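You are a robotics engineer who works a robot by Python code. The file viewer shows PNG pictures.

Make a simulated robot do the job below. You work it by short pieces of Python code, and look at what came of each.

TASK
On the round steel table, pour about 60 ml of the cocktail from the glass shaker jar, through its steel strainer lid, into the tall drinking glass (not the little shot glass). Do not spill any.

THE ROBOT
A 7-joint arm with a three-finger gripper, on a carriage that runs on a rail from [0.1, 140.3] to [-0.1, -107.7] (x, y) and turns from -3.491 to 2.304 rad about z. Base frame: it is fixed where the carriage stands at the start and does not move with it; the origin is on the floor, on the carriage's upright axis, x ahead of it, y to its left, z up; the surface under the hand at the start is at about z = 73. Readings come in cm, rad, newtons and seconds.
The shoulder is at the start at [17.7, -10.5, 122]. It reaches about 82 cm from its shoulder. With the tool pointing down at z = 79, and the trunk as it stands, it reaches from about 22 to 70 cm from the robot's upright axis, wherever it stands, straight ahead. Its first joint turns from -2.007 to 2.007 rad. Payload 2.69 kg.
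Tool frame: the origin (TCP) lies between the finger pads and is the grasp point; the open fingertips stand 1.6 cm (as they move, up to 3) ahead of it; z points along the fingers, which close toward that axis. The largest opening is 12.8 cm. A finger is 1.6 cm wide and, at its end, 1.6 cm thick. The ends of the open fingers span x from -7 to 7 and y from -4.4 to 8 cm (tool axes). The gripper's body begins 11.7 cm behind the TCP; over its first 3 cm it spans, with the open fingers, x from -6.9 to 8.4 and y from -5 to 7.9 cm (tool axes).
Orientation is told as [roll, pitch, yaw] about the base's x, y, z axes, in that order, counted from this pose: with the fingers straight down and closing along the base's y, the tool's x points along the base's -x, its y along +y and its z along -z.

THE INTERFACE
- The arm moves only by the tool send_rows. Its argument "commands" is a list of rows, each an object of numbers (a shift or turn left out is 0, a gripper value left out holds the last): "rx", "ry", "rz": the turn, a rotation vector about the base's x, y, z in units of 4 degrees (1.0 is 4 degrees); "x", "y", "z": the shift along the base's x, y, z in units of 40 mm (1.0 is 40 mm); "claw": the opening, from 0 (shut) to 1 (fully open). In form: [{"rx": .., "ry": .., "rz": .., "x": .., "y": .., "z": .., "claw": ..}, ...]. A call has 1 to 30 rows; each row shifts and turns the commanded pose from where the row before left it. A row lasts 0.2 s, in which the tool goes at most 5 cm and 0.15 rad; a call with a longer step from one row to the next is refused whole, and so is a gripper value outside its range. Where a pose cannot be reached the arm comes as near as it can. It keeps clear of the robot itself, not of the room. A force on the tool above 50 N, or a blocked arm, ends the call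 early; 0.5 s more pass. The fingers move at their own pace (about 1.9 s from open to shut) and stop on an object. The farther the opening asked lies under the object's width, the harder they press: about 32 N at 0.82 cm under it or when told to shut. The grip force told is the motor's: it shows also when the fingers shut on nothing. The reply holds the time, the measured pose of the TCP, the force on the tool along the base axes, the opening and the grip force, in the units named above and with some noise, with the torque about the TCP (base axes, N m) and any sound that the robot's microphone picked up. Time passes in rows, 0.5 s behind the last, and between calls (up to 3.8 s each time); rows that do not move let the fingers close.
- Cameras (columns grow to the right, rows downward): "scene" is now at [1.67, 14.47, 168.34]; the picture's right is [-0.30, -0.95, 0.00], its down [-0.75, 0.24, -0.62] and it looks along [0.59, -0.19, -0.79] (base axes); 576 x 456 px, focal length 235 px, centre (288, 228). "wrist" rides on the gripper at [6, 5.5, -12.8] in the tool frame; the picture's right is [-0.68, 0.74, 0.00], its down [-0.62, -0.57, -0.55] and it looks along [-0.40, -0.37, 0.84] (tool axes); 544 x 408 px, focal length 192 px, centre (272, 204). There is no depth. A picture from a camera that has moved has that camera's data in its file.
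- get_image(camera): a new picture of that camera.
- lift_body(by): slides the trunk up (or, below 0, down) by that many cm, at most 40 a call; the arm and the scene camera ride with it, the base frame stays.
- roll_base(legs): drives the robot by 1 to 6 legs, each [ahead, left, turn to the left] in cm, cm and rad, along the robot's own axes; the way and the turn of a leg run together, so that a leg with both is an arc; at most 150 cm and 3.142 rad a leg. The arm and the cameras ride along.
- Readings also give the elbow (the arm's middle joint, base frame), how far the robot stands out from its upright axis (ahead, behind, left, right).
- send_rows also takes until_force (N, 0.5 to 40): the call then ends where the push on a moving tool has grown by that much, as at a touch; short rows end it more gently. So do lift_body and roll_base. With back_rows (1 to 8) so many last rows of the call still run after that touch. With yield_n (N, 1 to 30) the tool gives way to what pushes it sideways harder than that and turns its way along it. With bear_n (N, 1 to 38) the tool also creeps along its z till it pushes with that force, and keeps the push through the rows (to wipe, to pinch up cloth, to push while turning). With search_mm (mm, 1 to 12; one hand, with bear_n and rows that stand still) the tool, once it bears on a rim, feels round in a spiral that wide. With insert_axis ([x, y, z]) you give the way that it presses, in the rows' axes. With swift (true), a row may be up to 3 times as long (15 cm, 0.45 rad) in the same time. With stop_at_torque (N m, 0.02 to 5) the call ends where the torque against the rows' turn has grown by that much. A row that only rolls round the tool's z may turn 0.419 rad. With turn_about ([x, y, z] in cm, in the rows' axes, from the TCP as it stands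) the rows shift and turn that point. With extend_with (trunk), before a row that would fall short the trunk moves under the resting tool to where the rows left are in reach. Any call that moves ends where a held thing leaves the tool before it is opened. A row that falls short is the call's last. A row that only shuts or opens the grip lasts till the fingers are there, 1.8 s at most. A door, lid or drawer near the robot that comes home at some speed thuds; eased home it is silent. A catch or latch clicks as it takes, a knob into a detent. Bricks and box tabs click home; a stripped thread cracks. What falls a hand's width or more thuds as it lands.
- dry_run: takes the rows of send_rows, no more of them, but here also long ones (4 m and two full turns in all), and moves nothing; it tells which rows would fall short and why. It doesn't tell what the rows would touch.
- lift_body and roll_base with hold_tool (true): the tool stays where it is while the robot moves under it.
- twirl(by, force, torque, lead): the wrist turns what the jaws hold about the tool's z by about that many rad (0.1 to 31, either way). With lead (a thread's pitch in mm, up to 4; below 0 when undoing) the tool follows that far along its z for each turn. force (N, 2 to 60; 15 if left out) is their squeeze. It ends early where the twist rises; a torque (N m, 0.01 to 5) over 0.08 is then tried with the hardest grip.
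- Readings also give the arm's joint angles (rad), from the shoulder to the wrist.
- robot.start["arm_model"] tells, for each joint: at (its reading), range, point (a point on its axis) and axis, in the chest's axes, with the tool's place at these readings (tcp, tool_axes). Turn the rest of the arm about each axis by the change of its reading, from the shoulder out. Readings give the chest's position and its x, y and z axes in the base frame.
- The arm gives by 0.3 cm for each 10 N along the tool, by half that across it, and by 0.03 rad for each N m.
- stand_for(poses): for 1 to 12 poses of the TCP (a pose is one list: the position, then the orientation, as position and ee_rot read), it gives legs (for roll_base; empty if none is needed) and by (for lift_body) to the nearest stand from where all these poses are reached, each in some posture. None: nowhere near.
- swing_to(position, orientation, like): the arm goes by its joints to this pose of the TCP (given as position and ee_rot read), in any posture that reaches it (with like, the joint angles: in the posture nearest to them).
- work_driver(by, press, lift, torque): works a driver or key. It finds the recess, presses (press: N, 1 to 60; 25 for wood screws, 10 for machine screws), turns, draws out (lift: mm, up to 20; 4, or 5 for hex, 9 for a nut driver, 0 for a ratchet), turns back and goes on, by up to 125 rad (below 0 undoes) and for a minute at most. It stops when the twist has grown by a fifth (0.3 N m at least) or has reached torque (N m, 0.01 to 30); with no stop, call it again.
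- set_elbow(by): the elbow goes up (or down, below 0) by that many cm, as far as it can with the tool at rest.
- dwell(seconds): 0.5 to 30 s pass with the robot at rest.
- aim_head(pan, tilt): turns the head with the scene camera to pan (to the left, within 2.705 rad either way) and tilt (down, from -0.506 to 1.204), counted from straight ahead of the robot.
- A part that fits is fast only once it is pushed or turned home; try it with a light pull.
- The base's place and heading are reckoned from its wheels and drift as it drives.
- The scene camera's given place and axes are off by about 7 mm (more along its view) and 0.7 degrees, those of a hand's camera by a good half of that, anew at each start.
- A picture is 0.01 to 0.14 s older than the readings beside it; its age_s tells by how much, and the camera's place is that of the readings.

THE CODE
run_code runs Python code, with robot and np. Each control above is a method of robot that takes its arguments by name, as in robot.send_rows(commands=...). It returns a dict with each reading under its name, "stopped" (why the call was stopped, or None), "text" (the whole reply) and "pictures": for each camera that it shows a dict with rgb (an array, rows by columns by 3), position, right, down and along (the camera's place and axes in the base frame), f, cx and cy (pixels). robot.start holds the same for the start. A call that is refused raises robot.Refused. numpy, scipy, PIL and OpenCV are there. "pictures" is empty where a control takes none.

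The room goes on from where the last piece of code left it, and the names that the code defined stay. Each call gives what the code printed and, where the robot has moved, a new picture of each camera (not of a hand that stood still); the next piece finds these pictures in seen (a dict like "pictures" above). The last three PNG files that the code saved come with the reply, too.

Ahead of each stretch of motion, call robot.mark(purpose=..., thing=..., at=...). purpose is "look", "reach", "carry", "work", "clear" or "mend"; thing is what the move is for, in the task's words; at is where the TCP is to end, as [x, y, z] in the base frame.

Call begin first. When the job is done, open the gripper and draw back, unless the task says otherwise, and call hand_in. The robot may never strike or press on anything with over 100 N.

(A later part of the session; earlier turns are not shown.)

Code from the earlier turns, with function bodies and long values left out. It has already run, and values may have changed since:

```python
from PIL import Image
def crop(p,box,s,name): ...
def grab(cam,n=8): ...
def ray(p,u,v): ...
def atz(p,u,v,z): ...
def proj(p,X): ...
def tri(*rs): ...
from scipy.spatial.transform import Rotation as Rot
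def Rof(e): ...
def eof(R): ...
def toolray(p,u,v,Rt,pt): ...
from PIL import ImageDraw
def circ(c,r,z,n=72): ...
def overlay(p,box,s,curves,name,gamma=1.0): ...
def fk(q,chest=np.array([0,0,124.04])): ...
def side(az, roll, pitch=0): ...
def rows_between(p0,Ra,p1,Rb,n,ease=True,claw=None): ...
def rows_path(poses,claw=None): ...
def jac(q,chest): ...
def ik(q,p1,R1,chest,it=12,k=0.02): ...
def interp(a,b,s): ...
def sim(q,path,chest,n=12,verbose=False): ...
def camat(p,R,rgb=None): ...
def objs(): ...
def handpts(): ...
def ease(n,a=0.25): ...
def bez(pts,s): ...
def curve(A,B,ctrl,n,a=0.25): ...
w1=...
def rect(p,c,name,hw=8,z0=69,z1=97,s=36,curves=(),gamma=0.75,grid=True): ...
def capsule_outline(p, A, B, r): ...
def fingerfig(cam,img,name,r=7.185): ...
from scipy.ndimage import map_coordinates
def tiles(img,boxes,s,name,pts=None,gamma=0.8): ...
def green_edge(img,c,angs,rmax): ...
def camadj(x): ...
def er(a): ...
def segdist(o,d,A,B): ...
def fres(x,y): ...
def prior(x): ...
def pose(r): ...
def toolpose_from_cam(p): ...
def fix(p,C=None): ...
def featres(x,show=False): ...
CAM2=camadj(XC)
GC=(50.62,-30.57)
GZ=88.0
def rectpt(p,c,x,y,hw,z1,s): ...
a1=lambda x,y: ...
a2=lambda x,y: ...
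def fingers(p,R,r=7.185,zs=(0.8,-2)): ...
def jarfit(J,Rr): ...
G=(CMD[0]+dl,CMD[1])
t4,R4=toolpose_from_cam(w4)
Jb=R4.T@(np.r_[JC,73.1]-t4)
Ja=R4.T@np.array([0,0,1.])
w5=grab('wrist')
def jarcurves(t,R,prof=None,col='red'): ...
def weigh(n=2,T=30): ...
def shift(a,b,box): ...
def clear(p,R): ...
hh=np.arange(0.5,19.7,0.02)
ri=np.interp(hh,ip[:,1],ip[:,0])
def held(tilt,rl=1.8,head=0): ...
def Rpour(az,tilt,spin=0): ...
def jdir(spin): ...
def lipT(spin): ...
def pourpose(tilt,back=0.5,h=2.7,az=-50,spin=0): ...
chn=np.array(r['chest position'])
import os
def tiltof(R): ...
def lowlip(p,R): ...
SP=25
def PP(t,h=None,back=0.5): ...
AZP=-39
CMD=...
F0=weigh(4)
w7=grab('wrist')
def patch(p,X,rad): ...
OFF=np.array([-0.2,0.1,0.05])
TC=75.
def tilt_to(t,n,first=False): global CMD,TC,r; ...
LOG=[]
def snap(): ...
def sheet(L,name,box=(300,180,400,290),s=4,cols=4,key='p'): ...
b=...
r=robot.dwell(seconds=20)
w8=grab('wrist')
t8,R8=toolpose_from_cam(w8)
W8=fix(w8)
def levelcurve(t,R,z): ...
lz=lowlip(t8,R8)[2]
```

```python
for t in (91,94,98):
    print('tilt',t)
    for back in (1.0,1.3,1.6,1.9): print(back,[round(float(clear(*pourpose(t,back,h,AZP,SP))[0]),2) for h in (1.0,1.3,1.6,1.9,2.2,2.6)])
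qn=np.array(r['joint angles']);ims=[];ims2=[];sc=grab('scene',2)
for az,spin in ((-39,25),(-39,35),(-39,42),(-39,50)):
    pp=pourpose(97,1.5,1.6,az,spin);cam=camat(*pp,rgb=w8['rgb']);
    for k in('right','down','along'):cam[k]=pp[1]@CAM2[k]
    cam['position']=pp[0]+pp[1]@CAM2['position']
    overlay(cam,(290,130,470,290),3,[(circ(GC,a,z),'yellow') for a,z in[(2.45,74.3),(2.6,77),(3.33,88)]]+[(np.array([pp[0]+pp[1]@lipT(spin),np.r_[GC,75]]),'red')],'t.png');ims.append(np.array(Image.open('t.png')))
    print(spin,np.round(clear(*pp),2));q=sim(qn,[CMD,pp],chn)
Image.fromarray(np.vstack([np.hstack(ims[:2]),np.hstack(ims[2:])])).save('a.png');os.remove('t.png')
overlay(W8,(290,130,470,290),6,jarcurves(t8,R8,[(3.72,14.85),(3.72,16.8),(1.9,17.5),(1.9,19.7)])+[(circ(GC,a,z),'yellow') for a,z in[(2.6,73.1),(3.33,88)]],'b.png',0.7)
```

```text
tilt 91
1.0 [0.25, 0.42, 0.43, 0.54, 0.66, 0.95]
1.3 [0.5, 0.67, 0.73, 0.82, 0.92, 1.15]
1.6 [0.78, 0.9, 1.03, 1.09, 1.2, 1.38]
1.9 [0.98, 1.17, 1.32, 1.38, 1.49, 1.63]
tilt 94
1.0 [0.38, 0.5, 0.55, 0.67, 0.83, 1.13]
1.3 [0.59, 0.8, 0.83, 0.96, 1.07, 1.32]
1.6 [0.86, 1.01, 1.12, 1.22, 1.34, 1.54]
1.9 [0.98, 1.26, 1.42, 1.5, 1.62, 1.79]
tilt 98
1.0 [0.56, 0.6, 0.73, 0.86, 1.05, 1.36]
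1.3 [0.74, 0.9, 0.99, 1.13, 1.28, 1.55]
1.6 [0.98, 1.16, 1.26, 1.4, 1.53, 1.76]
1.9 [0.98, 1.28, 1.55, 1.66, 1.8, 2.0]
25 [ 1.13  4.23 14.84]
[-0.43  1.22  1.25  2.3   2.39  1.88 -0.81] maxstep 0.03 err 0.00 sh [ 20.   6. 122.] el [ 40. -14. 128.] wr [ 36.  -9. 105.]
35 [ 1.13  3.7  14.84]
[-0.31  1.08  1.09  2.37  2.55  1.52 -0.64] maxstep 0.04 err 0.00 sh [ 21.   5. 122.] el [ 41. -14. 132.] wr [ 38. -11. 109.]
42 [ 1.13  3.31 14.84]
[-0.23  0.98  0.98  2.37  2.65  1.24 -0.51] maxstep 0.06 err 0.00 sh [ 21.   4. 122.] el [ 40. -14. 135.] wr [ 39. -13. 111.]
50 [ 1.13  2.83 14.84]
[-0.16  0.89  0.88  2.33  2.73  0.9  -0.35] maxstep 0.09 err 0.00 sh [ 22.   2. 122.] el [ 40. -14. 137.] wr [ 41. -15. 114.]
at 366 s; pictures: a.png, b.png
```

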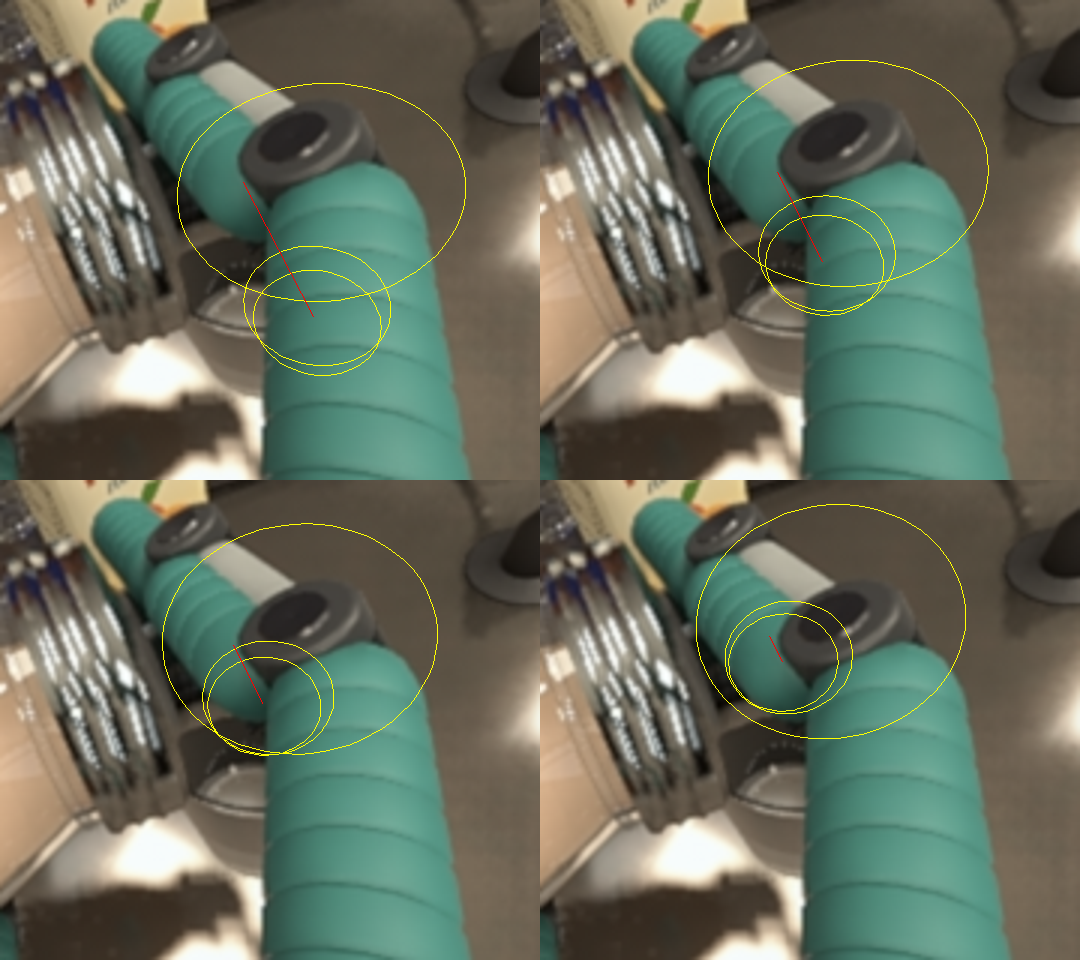

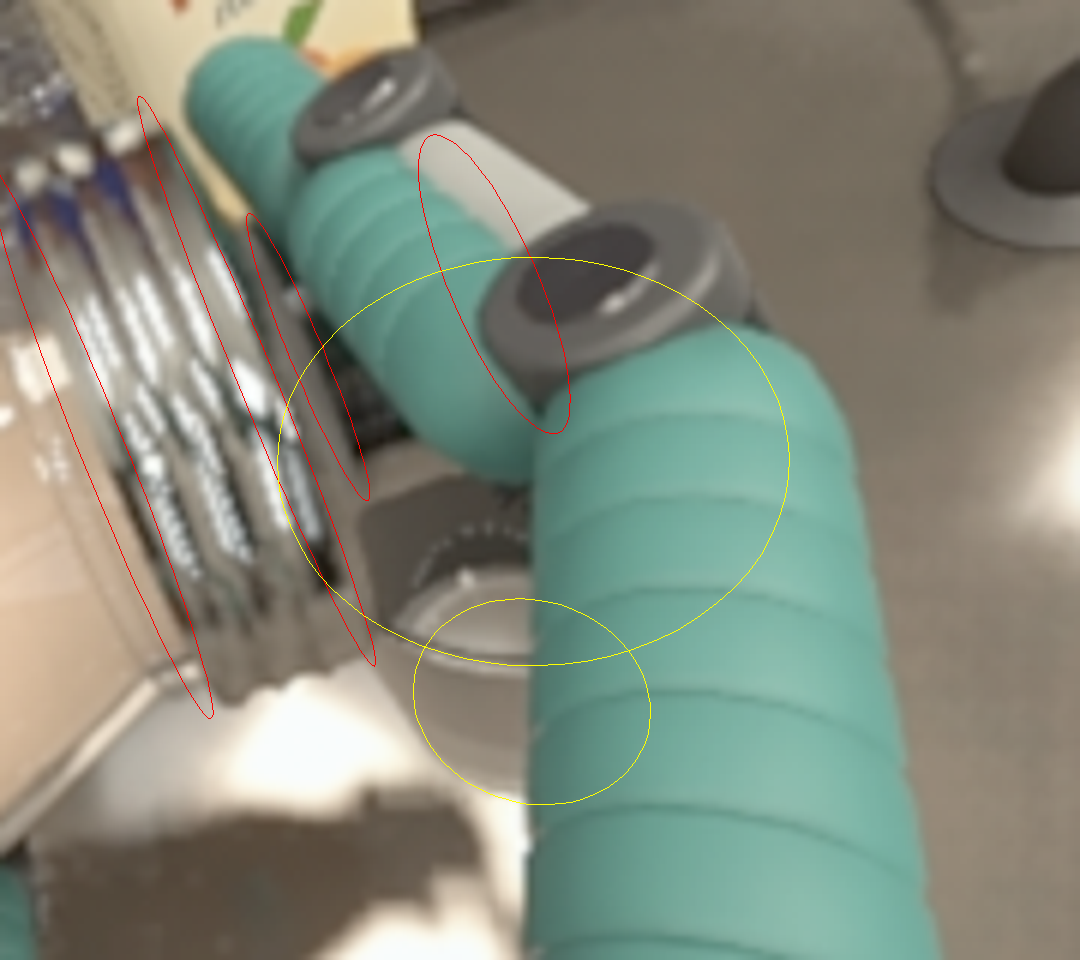

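```python
def volz(t,R,z):
    a=R@Ja;b=t+R@Jb;cz=b[2]+a[2]*hh;s=np.sqrt(1-a[2]**2);c=np.clip((cz-z)/s/ri,-1,1)
    return (ri**2*(np.arccos(c)-c*np.sqrt(1-c*c))).sum()*0.02
def gauge(p,show=False):
    t,R=toolpose_from_cam(p);C=fix(p);f=p['rgb'].astype(float);g=(f[...,0]-f[...,2])/(f.sum(2)+1)
    a=R@Ja;e1=np.cross(a,[0,0,1.]);e1/=np.linalg.norm(e1);e2=np.cross(e1,a);b=t+R@Jb
    if e1@(b-C['position'])<0:e1=-e1
    zs=np.arange(-3.2,1.0,0.02);z0=(b+a*8)[2];prof=[]
    for h in np.arange(4,10.6,0.25):
        c=b+a*h;y=(z0+zs-c[2])/e2[2];X=c+e2*y[:,None]+e1*np.sqrt(np.maximum(4.33**2-y*y,0))[:,None];uv=proj(C,X)
        prof.append(map_coordinates(g,[uv[:,1]-.5,uv[:,0]-.5],order=1))
    m=np.median(prof,0);from scipy.ndimage import gaussian_filter1d as gf
    i=gf(m,5,order=1).argmin();lo=m[max(i-22,0):max(i-12,1)].mean();hi=m[i+12:i+22].mean();seg=m[i-12:i+12]
    z=z0+zs[i-12]+0.02*np.sum(np.clip((seg-hi)/(lo-hi),0,1))
    return volz(t,R,z),z-lowlip(t,R)[2]
for e in LOG[::2]: print(e['t'],round(e['tilt'],1),np.round(gauge(e['p']),2))
print(np.round(gauge(w8),2))
```

```text
307.3 83.2 [274.81  -0.63]
309.9 85.4 [ 2.7353e+02 -1.8000e-01]
312.3 87.7 [274.97   0.28]
314.4 89.0 [274.63   0.54]
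316.7 90.2 [275.81   0.78]
329.9 90.2 [268.54   0.73]
331.8 91.2 [271.59   0.93]
333.8 92.2 [272.12   1.13]
336.1 93.4 [274.18   1.36]
337.9 93.4 [273.87   1.36]
[263.98   1.29]
at 366 s; pictures: none, as the robot has not moved
```

```python
BK,HH=0.25,None
def PQ(t):
    h=np.interp(t,[78,84,88,91,94,110],[4.0,3.1,2.4,1.9,1.6,1.6]);p,R=pourpose(t,1.35,h,AZP,31);return p+OFF+[0,0,0.05],R
def tilt_to(t,n):
    global CMD,TC,r
    ss=ease(n,0.4) if n>2 else np.linspace(0,1,n+1)
    A=PQ(TC);d0=CMD[0]-A[0];dR=Rot.from_matrix(CMD[1]@A[1].T).as_rotvec()
    poses=[CMD]+[(PQ(TC+(t-TC)*s)[0]+d0*(1-s),Rot.from_rotvec(dR*(1-s)).as_matrix()@PQ(TC+(t-TC)*s)[1]) for s in ss[1:]]
    r=robot.send_rows(commands=rows_path(poses));CMD=poses[-1];TC=t
    if r['stopped']:print('STOP',r['stopped'])
    return r
def snap():
    p=robot.get_image(camera='wrist')['pictures']['wrist'];t,R=toolpose_from_cam(p);v,hd=gauge(p)
    e=dict(t=r['time_s'],tilt=tiltof(R),lip=lowlip(t,R)-np.r_[GC,GZ],v=v,p=p);LOG.append(e)
    print(e['t'],TC,round(e['tilt'],2),e['lip'].round(2),'V %.1f head %.2f clear %.2f'%(v,hd,clear(t,R)[0]));return v
print([round(float(clear(*PQ(t))[0]),2) for t in (80,84,88,91,94,98)])
n0=len(LOG)
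robot.mark(purpose='work',thing='pour the cocktail into the tall drinking glass',at=PQ(97)[0].round(1).tolist())
tilt_to(94.5,9);V0=snap();r=robot.dwell(seconds=0.5);v=snap();V0=max(V0,v)
while TC<99 and V0-v<7 and not r['stopped']:
    tilt_to(TC+1,3);v=snap()
    if V0-v<7: r=robot.dwell(seconds=0.8);v=snap()
for i in range(6):
    if V0-v>42: tilt_to(TC-5,4);snap();break
    r=robot.dwell(seconds=0.5);v=snap()
L=LOG[n0:];sheet(L[-12:],'a.png',box=(310,170,410,270),s=4)
crop(grab('scene',2),(315,190,385,270),11,'b.png')
```

```text
[1.53, 1.2, 0.92, 0.86, 0.87, 1.04]
368.1 94.5 93.88 [0.76 1.13 1.65] V 236.3 head 1.17 clear 0.89
368.9 94.5 93.89 [0.75 1.11 1.65] V 236.7 head 1.17 clear 0.87
369.9 95.5 94.52 [0.69 1.04 1.59] V 234.1 head 1.27 clear 0.80
371.0 95.5 94.49 [0.73 1.08 1.58] V 237.7 head 1.29 clear 0.84
372.4 96.5 95.87 [0.69 1.13 1.46] V 235.7 head 1.53 clear 0.88
373.5 96.5 95.88 [0.7  1.12 1.45] V 242.5 head 1.58 clear 0.88
374.9 97.5 96.99 [0.88 1.08 1.48] V 234.0 head 1.72 clear 0.99
376.1 97.5 96.98 [0.88 1.07 1.49] V 243.7 head 1.79 clear 0.98
377.1 98.5 97.59 [0.69 1.07 1.52] V 239.0 head 1.87 clear 0.91
378.2 98.5 97.56 [0.69 1.08 1.51] V 244.6 head 1.90 clear 0.91
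379.5 99.5 98.76 [0.72 1.08 1.55] V 242.7 head 2.10 clear 0.99
380.6 99.5 98.76 [0.72 1.08 1.54] V 246.9 head 2.13 clear 0.99
381.5 99.5 98.75 [0.72 1.08 1.54] V 247.4 head 2.14 clear 0.98
382.3 99.5 98.76 [0.72 1.08 1.54] V 246.7 head 2.13 clear 0.99
383.2 99.5 98.76 [0.72 1.08 1.54] V 245.7 head 2.13 clear 0.99
384.0 99.5 98.75 [0.72 1.08 1.54] V 245.7 head 2.13 clear 0.99
384.8 99.5 98.76 [0.72 1.08 1.54] V 245.5 head 2.12 clear 0.99
385.6 99.5 98.76 [0.72 1.08 1.54] V 245.9 head 2.13 clear 0.99
at 388 s; pictures: scene, wrist, a.png, b.png
```

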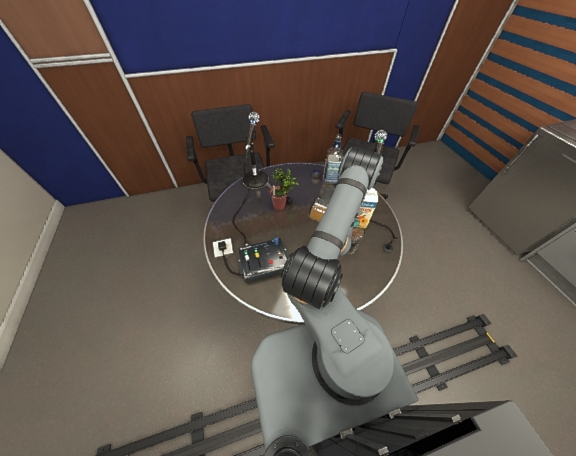

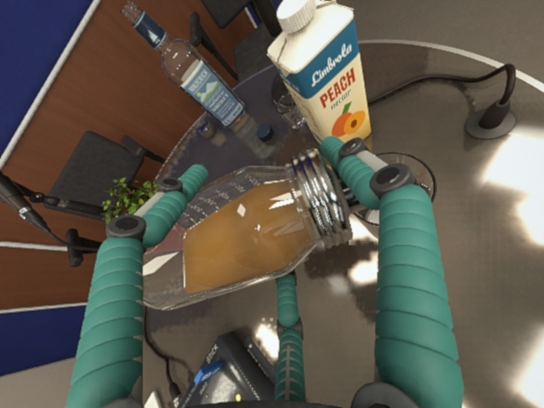

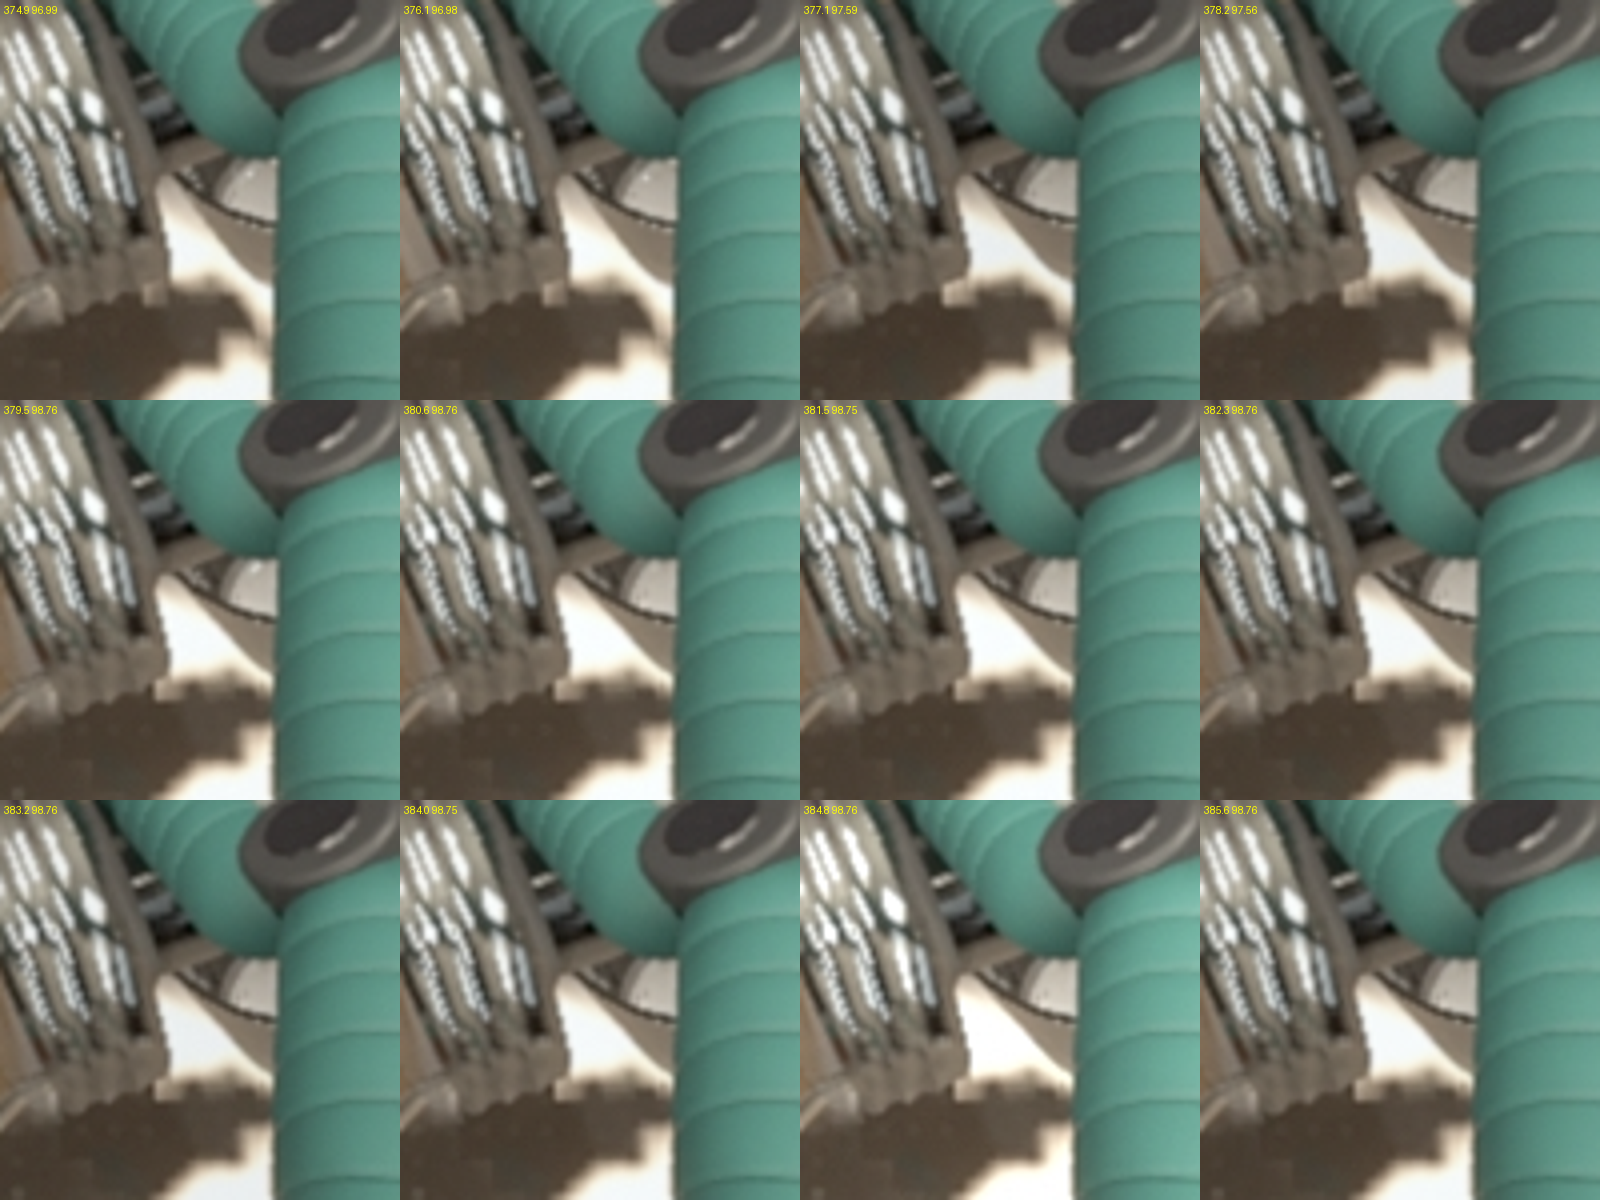

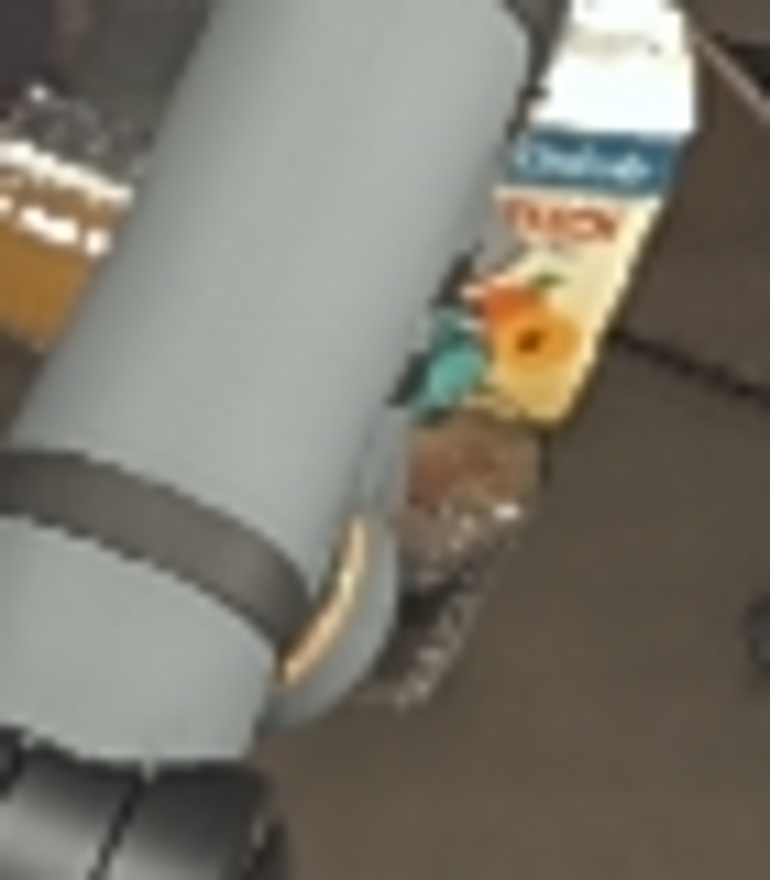

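```python
r=robot.dwell(seconds=20);print(r['mean force'],r['joint angles'])
print(robot.dry_run(commands=rows_path([CMD,PQ(104),PQ(110)]))['text'])
n0=len(LOG);V0=snap();v=V0
if r['mean force'][2]<-6.76:
    while TC<105 and V0-v<9 and not r['stopped']:
        tilt_to(TC+1,3);r=robot.dwell(seconds=0.5);v=snap();V0=max(V0,v)
    for i in range(5):
        if V0-v>42: tilt_to(TC-6,4);snap();break
        r=robot.dwell(seconds=0.5);v=snap()
L=LOG[n0:];sheet(L[-12:],'a.png',box=(330,140,450,260),s=3)
crop(grab('scene',2),(315,190,385,270),11,'b.png')
```

```text
[-0.01, 0.0, -6.92] [-0.223, 0.991, 1.154, 2.428, 2.442, 1.765, -0.728]
every row is in reach
409.5 99.5 98.76 [0.72 1.08 1.54] V 247.6 head 2.14 clear 0.99
411.3 100.5 99.37 [0.67 1.01 1.76] V 248.4 head 2.26 clear 1.04
412.9 101.5 100.57 [0.68 1.06 1.56] V 248.7 head 2.47 clear 1.03
414.9 102.5 101.61 [0.63 1.05 1.58] V 238.0 head 2.57 clear 1.06
415.7 102.5 101.61 [0.62 1.05 1.58] V 238.4 head 2.57 clear 1.05
416.6 102.5 101.61 [0.62 1.05 1.58] V 239.1 head 2.58 clear 1.05
417.4 102.5 101.61 [0.62 1.05 1.58] V 238.9 head 2.58 clear 1.05
418.3 102.5 101.61 [0.62 1.05 1.58] V 239.2 head 2.58 clear 1.05
419.1 102.5 101.61 [0.62 1.05 1.58] V 238.6 head 2.57 clear 1.05
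at 421 s; pictures: scene, wrist, a.png, b.png
```

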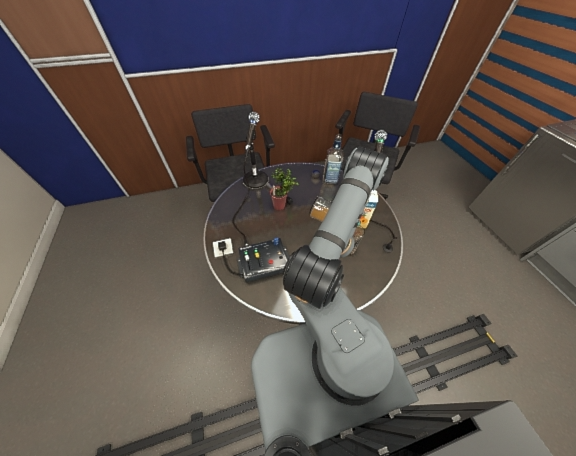

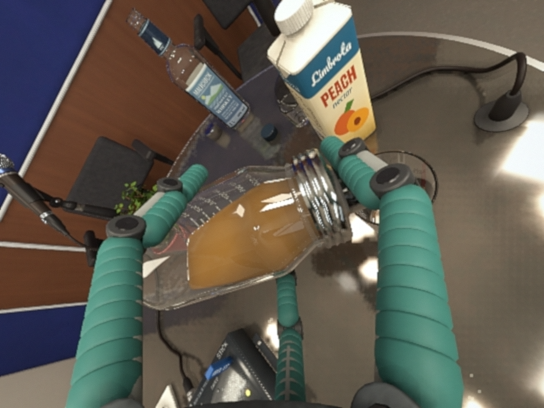

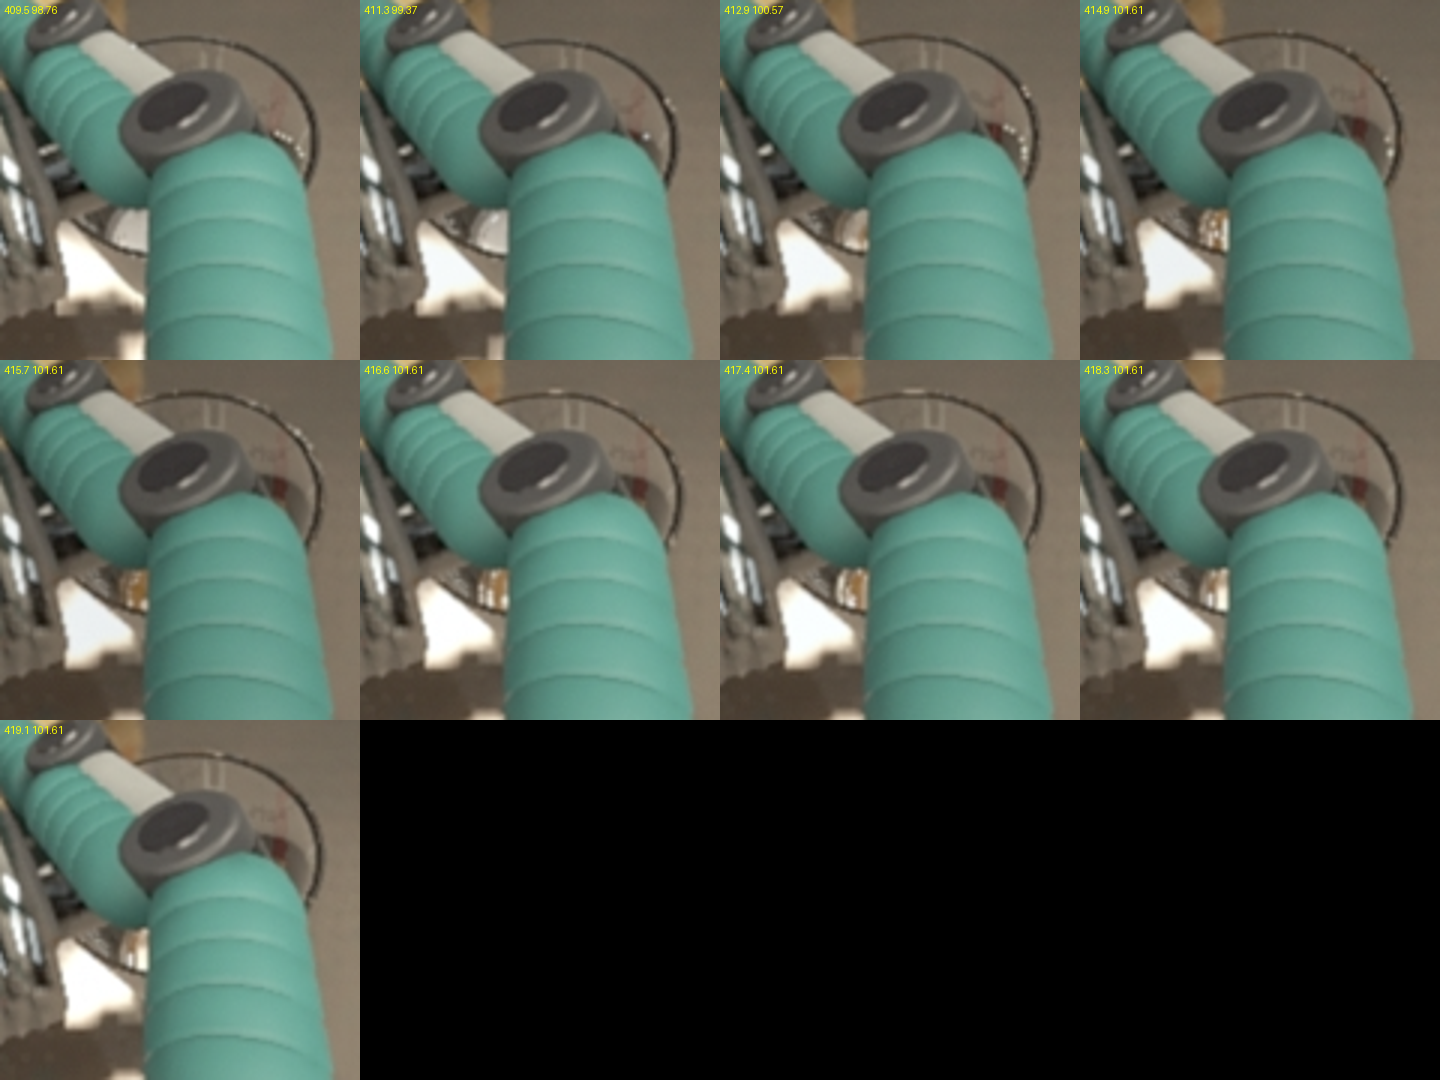

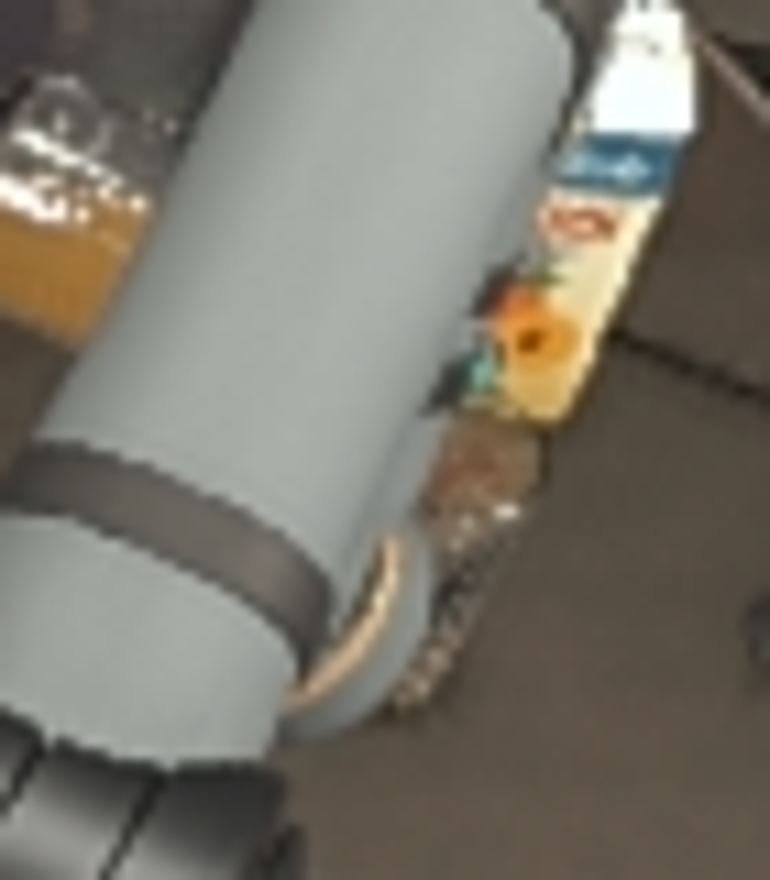

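```python
F1=weigh(3);print('poured g',(F1[2]-F0[2])/9.81*1000);snap()
# volume held when the level stands at an outlet on the axis (offset rl below it)
for rl in (0.0,-0.3,-0.6):
    print(rl,[(t,round(held(t,rl),1)) for t in (99,100,100.5,101.6,103,104,105,106,107,108)])
```

```text
[[-0.02, 0.02, -6.67], [0.01, 0.01, -6.67], [-0.04, 0.0, -6.72]]
poured g 16.139993204213464
419.1 102.5 101.61 [0.62 1.05 1.58] V 237.4 head 2.56 clear 1.05
0.0 [(99, np.float64(205.0)), (100, np.float64(182.1)), (100.5, np.float64(171.1)), (101.6, np.float64(148.0)), (103, np.float64(121.7)), (104, np.float64(105.7)), (105, np.float64(92.0)), (106, np.float64(80.2)), (107, np.float64(70.0)), (108, np.float64(61.1))]
-0.3 [(99, np.float64(243.6)), (100, np.float64(219.7)), (100.5, np.float64(208.0)), (101.6, np.float64(183.2)), (103, np.float64(153.9)), (104, np.float64(135.2)), (105, np.float64(118.9)), (106, np.float64(104.9)), (107, np.float64(92.6)), (108, np.float64(81.8))]
-0.6 [(99, np.float64(283.4)), (100, np.float64(258.5)), (100.5, np.float64(246.3)), (101.6, np.float64(220.2)), (103, np.float64(188.6)), (104, np.float64(167.8)), (105, np.float64(148.9)), (106, np.float64(132.3)), (107, np.float64(117.8)), (108, np.float64(105.1))]
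at 513 s; pictures: scene, wrist
```

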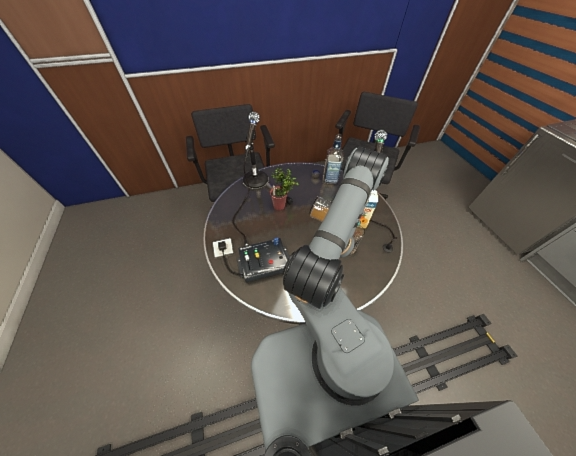

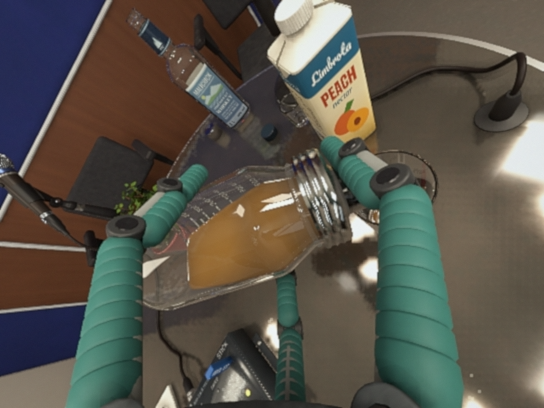

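```python
n0=len(LOG)
robot.mark(purpose='work',thing='pour the cocktail into the tall drinking glass',at=PQ(104)[0].round(1).tolist())
tilt_to(TC+1.5,6);snap()
for i in range(4):
    r=robot.dwell(seconds=0.5);v=snap()
    if v<188: tilt_to(TC-4,3);break
r=robot.dwell(seconds=3);snap()
F2=weigh(3);print('poured g',(F2[2]-F0[2])/9.81*1000);snap()
sheet(LOG[n0:][:8],'a.png',box=(330,140,450,260),s=3)
```

```text
515.0 104.0 103.34 [0.71 1.19 1.51] V 235.8 head 2.85 clear 1.23
515.8 104.0 103.35 [0.72 1.2  1.52] V 225.0 head 2.77 clear 1.25
516.7 104.0 103.36 [0.72 1.2  1.52] V 217.8 head 2.71 clear 1.25
517.5 104.0 103.36 [0.71 1.2  1.52] V 214.9 head 2.69 clear 1.24
518.4 104.0 103.36 [0.71 1.19 1.52] V 215.3 head 2.69 clear 1.24
521.7 104.0 103.36 [0.71 1.19 1.52] V 215.8 head 2.69 clear 1.24
[[0.04, 0.0, -6.38], [0.05, 0.05, -6.42], [0.03, -0.02, -6.43]]
poured g 44.342507645259985
521.7 104.0 103.36 [0.71 1.19 1.52] V 214.1 head 2.68 clear 1.24
at 613 s; pictures: scene, wrist, a.png
```

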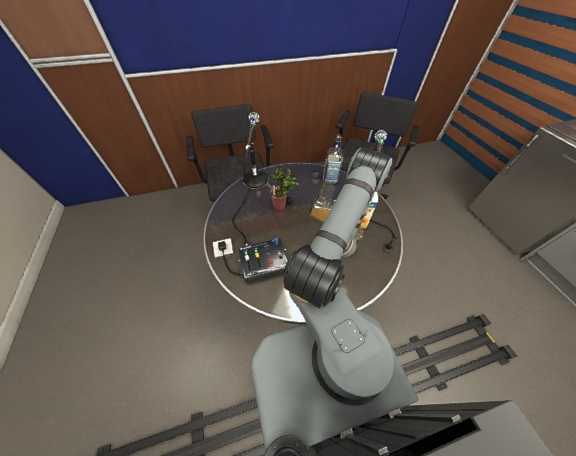

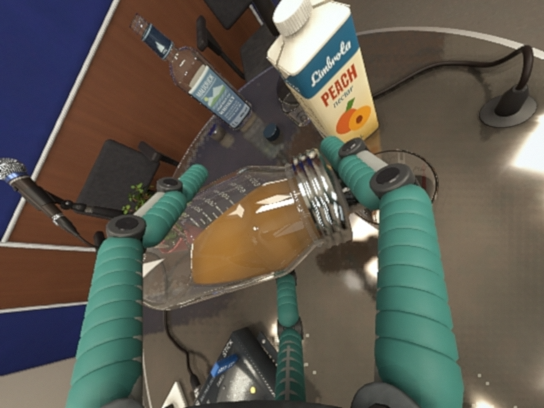

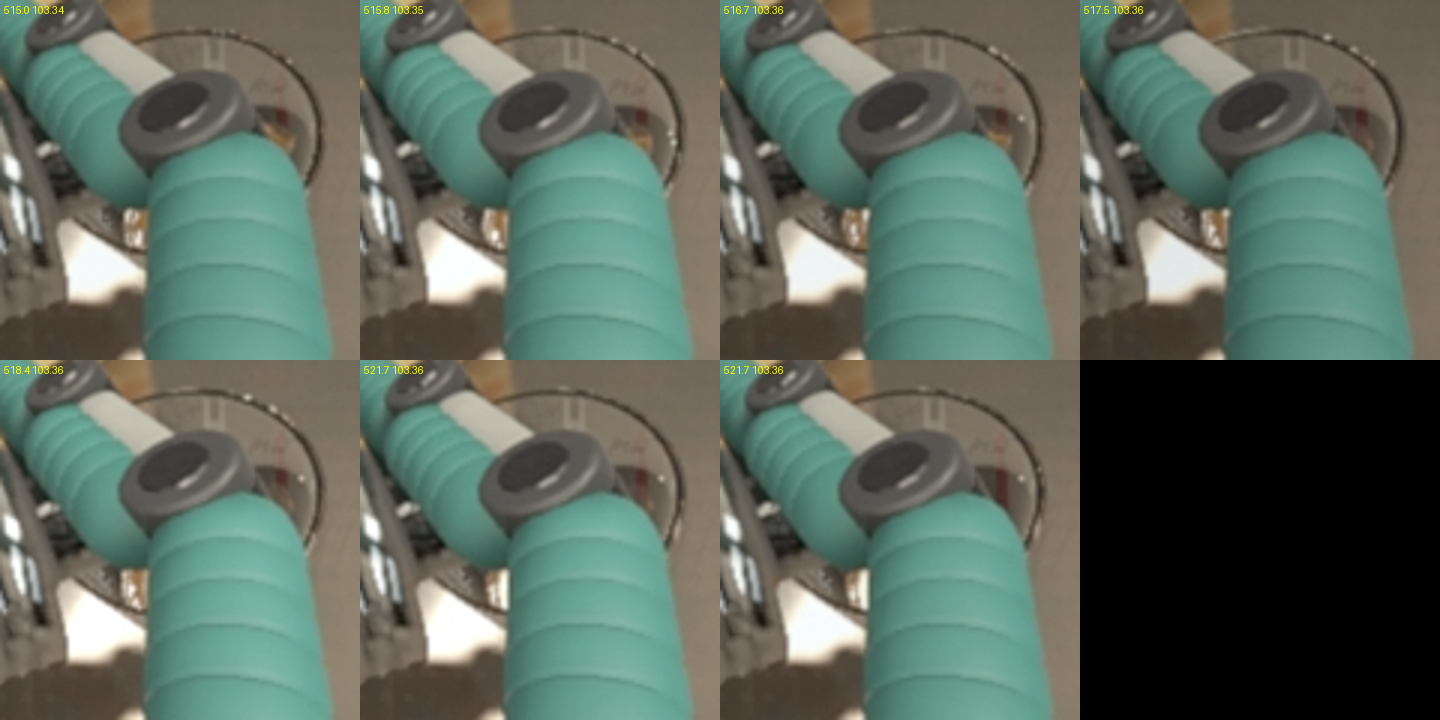

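```python
n0=len(LOG)
robot.mark(purpose='work',thing='pour the cocktail into the tall drinking glass',at=PQ(105.1)[0].round(1).tolist())
tilt_to(TC+1.15,5);snap()
for i in range(3):
    r=robot.dwell(seconds=0.5);v=snap()
r=robot.dwell(seconds=3);snap()
F3=weigh(4);print('poured g',(F3[2]-F0[2])/9.81*1000);snap()
```

```text
613.9 105.15 103.91 [0.69 0.92 1.64] V 213.3 head 2.77 clear 1.14
614.8 105.15 104.63 [0.71 0.98 1.54] V 204.4 head 2.82 clear 1.16
615.6 105.15 104.64 [0.71 0.97 1.54] V 194.8 head 2.74 clear 1.16
616.4 105.15 104.64 [0.71 0.97 1.54] V 193.0 head 2.72 clear 1.16
619.8 105.15 104.64 [0.71 0.97 1.54] V 192.2 head 2.72 clear 1.16
[[0.02, 0.04, -6.2], [0.02, 0.02, -6.22], [-0.02, 0.02, -6.18], [-0.05, -0.06, -6.15]]
poured g 67.02344546381251
619.8 105.15 104.64 [0.71 0.97 1.54] V 188.0 head 2.68 clear 1.16
at 741 s; pictures: scene, wrist
```

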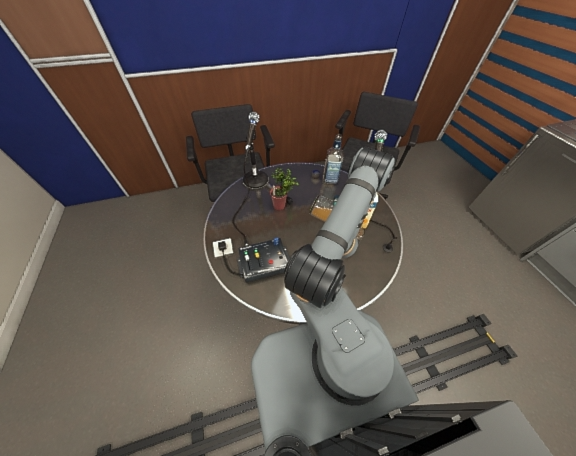

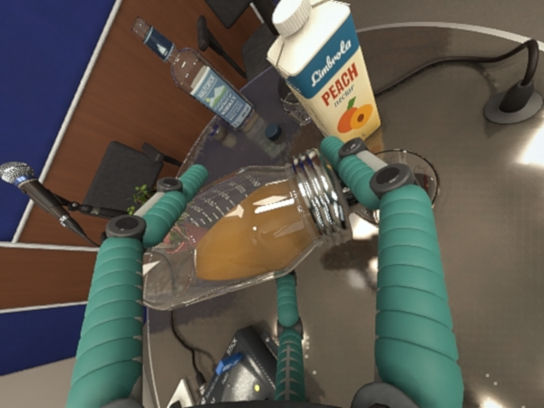

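```python
print([round(float(clear(*PQ(t))[0]),2) for t in (74,78,82,86,90,94,100)])
robot.mark(purpose='work',thing='end the pour over the tall drinking glass',at=PQ(77)[0].round(1).tolist())
tilt_to(77,12);print(r['text'])
r=robot.dwell(seconds=1)
w9=grab('wrist');W9=fix(w9);t9,R9=toolpose_from_cam(w9)
print('jar shift px',shift(w7,w9,(300,165,345,240)))
overlay(W9,(290,150,440,290),7,[(circ(GC,a,z),'yellow') for a,z in[(2.6,73.1),(3.33,88)]],'a.png',0.7)
crop(grab('scene',4),(315,190,385,270),11,'b.png')
```

```text
[1.51, 1.72, 1.36, 1.04, 0.86, 0.87, 1.13]
time_s: 743.8
position: [56.75, -23.83, 92.77]
ee_rot: [0.729, 0.832, -3.079]
wrist_force: [0.2, 0.1, -5.2]
moment: [-0.26, 0.18, -0.04]
finger_gap: 10.9
finger_force: 28.1
joint angles: [-0.337, 0.867, 1.169, 2.349, 2.878, 1.689, -0.953]
elbow: [44.8, -8.93, 129.7]
joints allow a turn about the tool's z of: [3.84, -1.92]
trunk travel left (down, up): [-83.5, 15.5]
robot x, y, heading: [-0.03, 0.26, -0.003]
stands out: [63.9, 21.8, 161.3, 128.7]
chest position: [0.15, -0.03, 121.96]
chest axes: [[1.0, 0.0, -0.0007], [0.0, 1.0, 0.0001], [0.0007, -0.0001, 1.0]]
head pan, tilt: [-0.305, 0.904]
jar shift px (array([0.89, 1.53], dtype=float32), 0.933)
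at 748 s; pictures: scene, wrist, a.png, b.png
```

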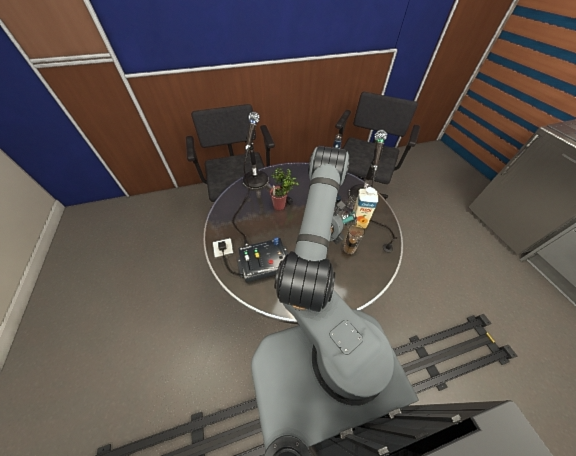

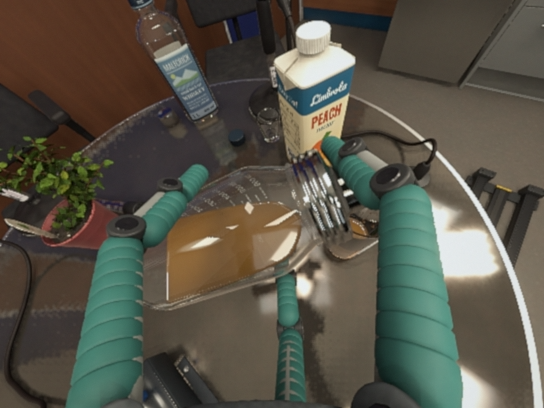

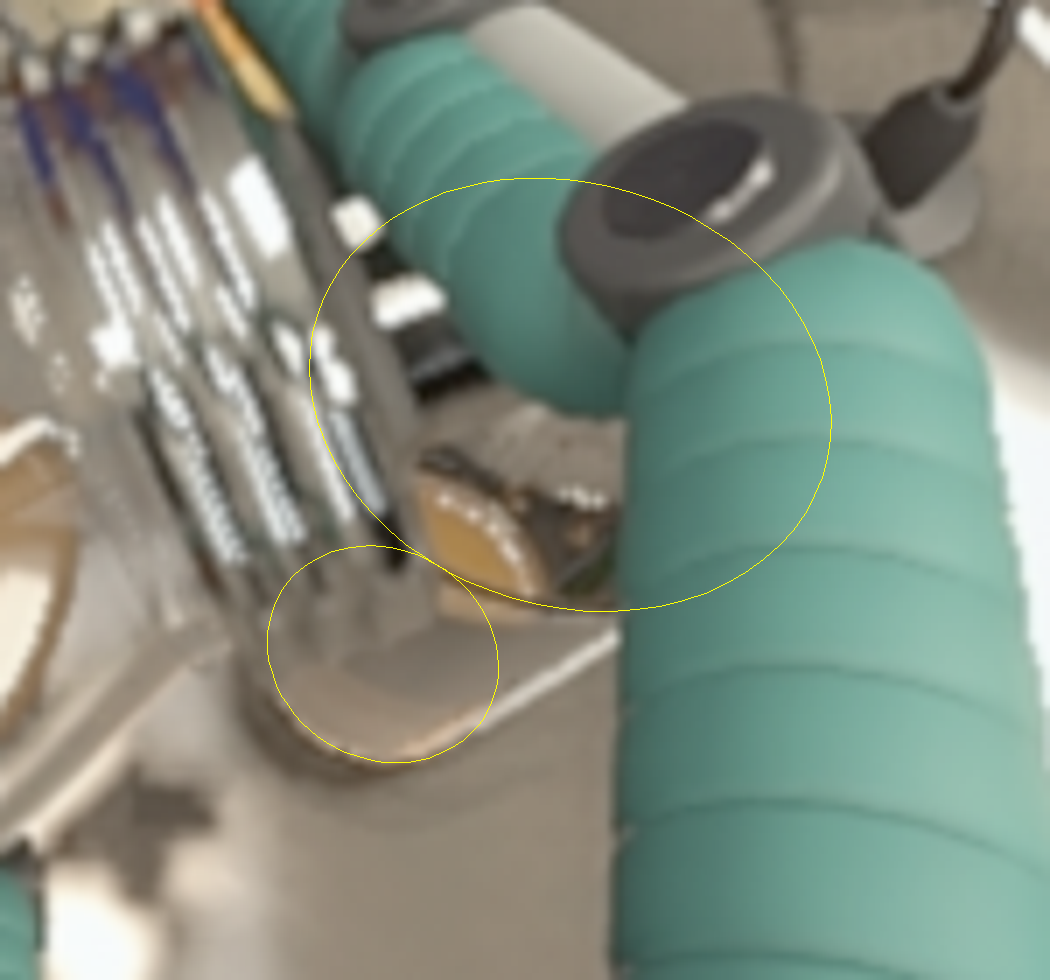

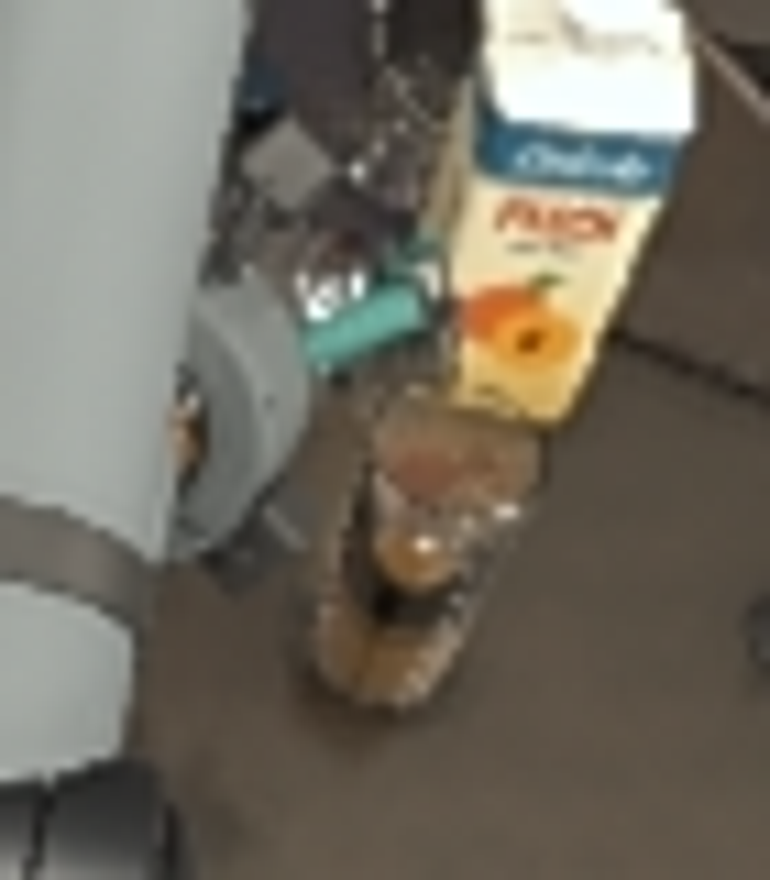

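```python
U2=(G[0]+[0,0,1.3],G[1])
poses=curve(CMD,U2,[(59.5,-21,95),(68,-16.3,93)],26,a=0.3)
print(np.min([clear(p,R) for p,R in poses],0))
rows=rows_path(poses);d=robot.dry_run(commands=rows)['text'];print(d)
if 'every row' in d:
    robot.mark(purpose='carry',thing='glass shaker jar, back to its place',at=G[0].round(1).tolist())
    r=robot.send_rows(commands=rows);print(r['text']);CMD=U2
    r=robot.dwell(seconds=1)
    w10=grab('wrist');t10,R10=toolpose_from_cam(w10);print(t10,t4,tiltof(R10))
    overlay(fix(w10),(110,120,400,330),4,jarcurves(t10,R10),'a.png',0.7)
    print(shift(w5,w10,(300,165,345,240)))
```

```text
[1.66821021 5.11930748 1.27795047]
every row is in reach
time_s: 755.4
position: [68.11, -16.19, 86.52]
ee_rot: [1.562, -0.27, -1.834]
wrist_force: [-0.4, -0.8, -5.8]
moment: [0.05, -0.06, 0.0]
finger_gap: 10.91
finger_force: 27.7
joint angles: [-0.583, 1.255, 1.824, 1.422, 2.053, 2.039, -2.566]
elbow: [40.27, -8.3, 110.19]
joints allow a turn about the tool's z of: [5.76, -1.222]
trunk travel left (down, up): [-83.5, 15.5]
robot x, y, heading: [-0.03, 0.26, -0.003]
stands out: [71.6, 21.9, 161.3, 128.7]
chest position: [0.06, -0.01, 120.96]
chest axes: [[1.0, 0.0, -0.0008], [0.0, 1.0, 0.0002], [0.0008, -0.0002, 1.0]]
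head pan, tilt: [-0.305, 0.904]
[ 68.11894809 -16.22802866  86.41196589] [ 68.19451128 -16.08492343  85.18680722] 0.863927501791992
(array([-0.48, -0.54], dtype=float32), 0.914)
at 758 s; pictures: scene, wrist, a.png
```

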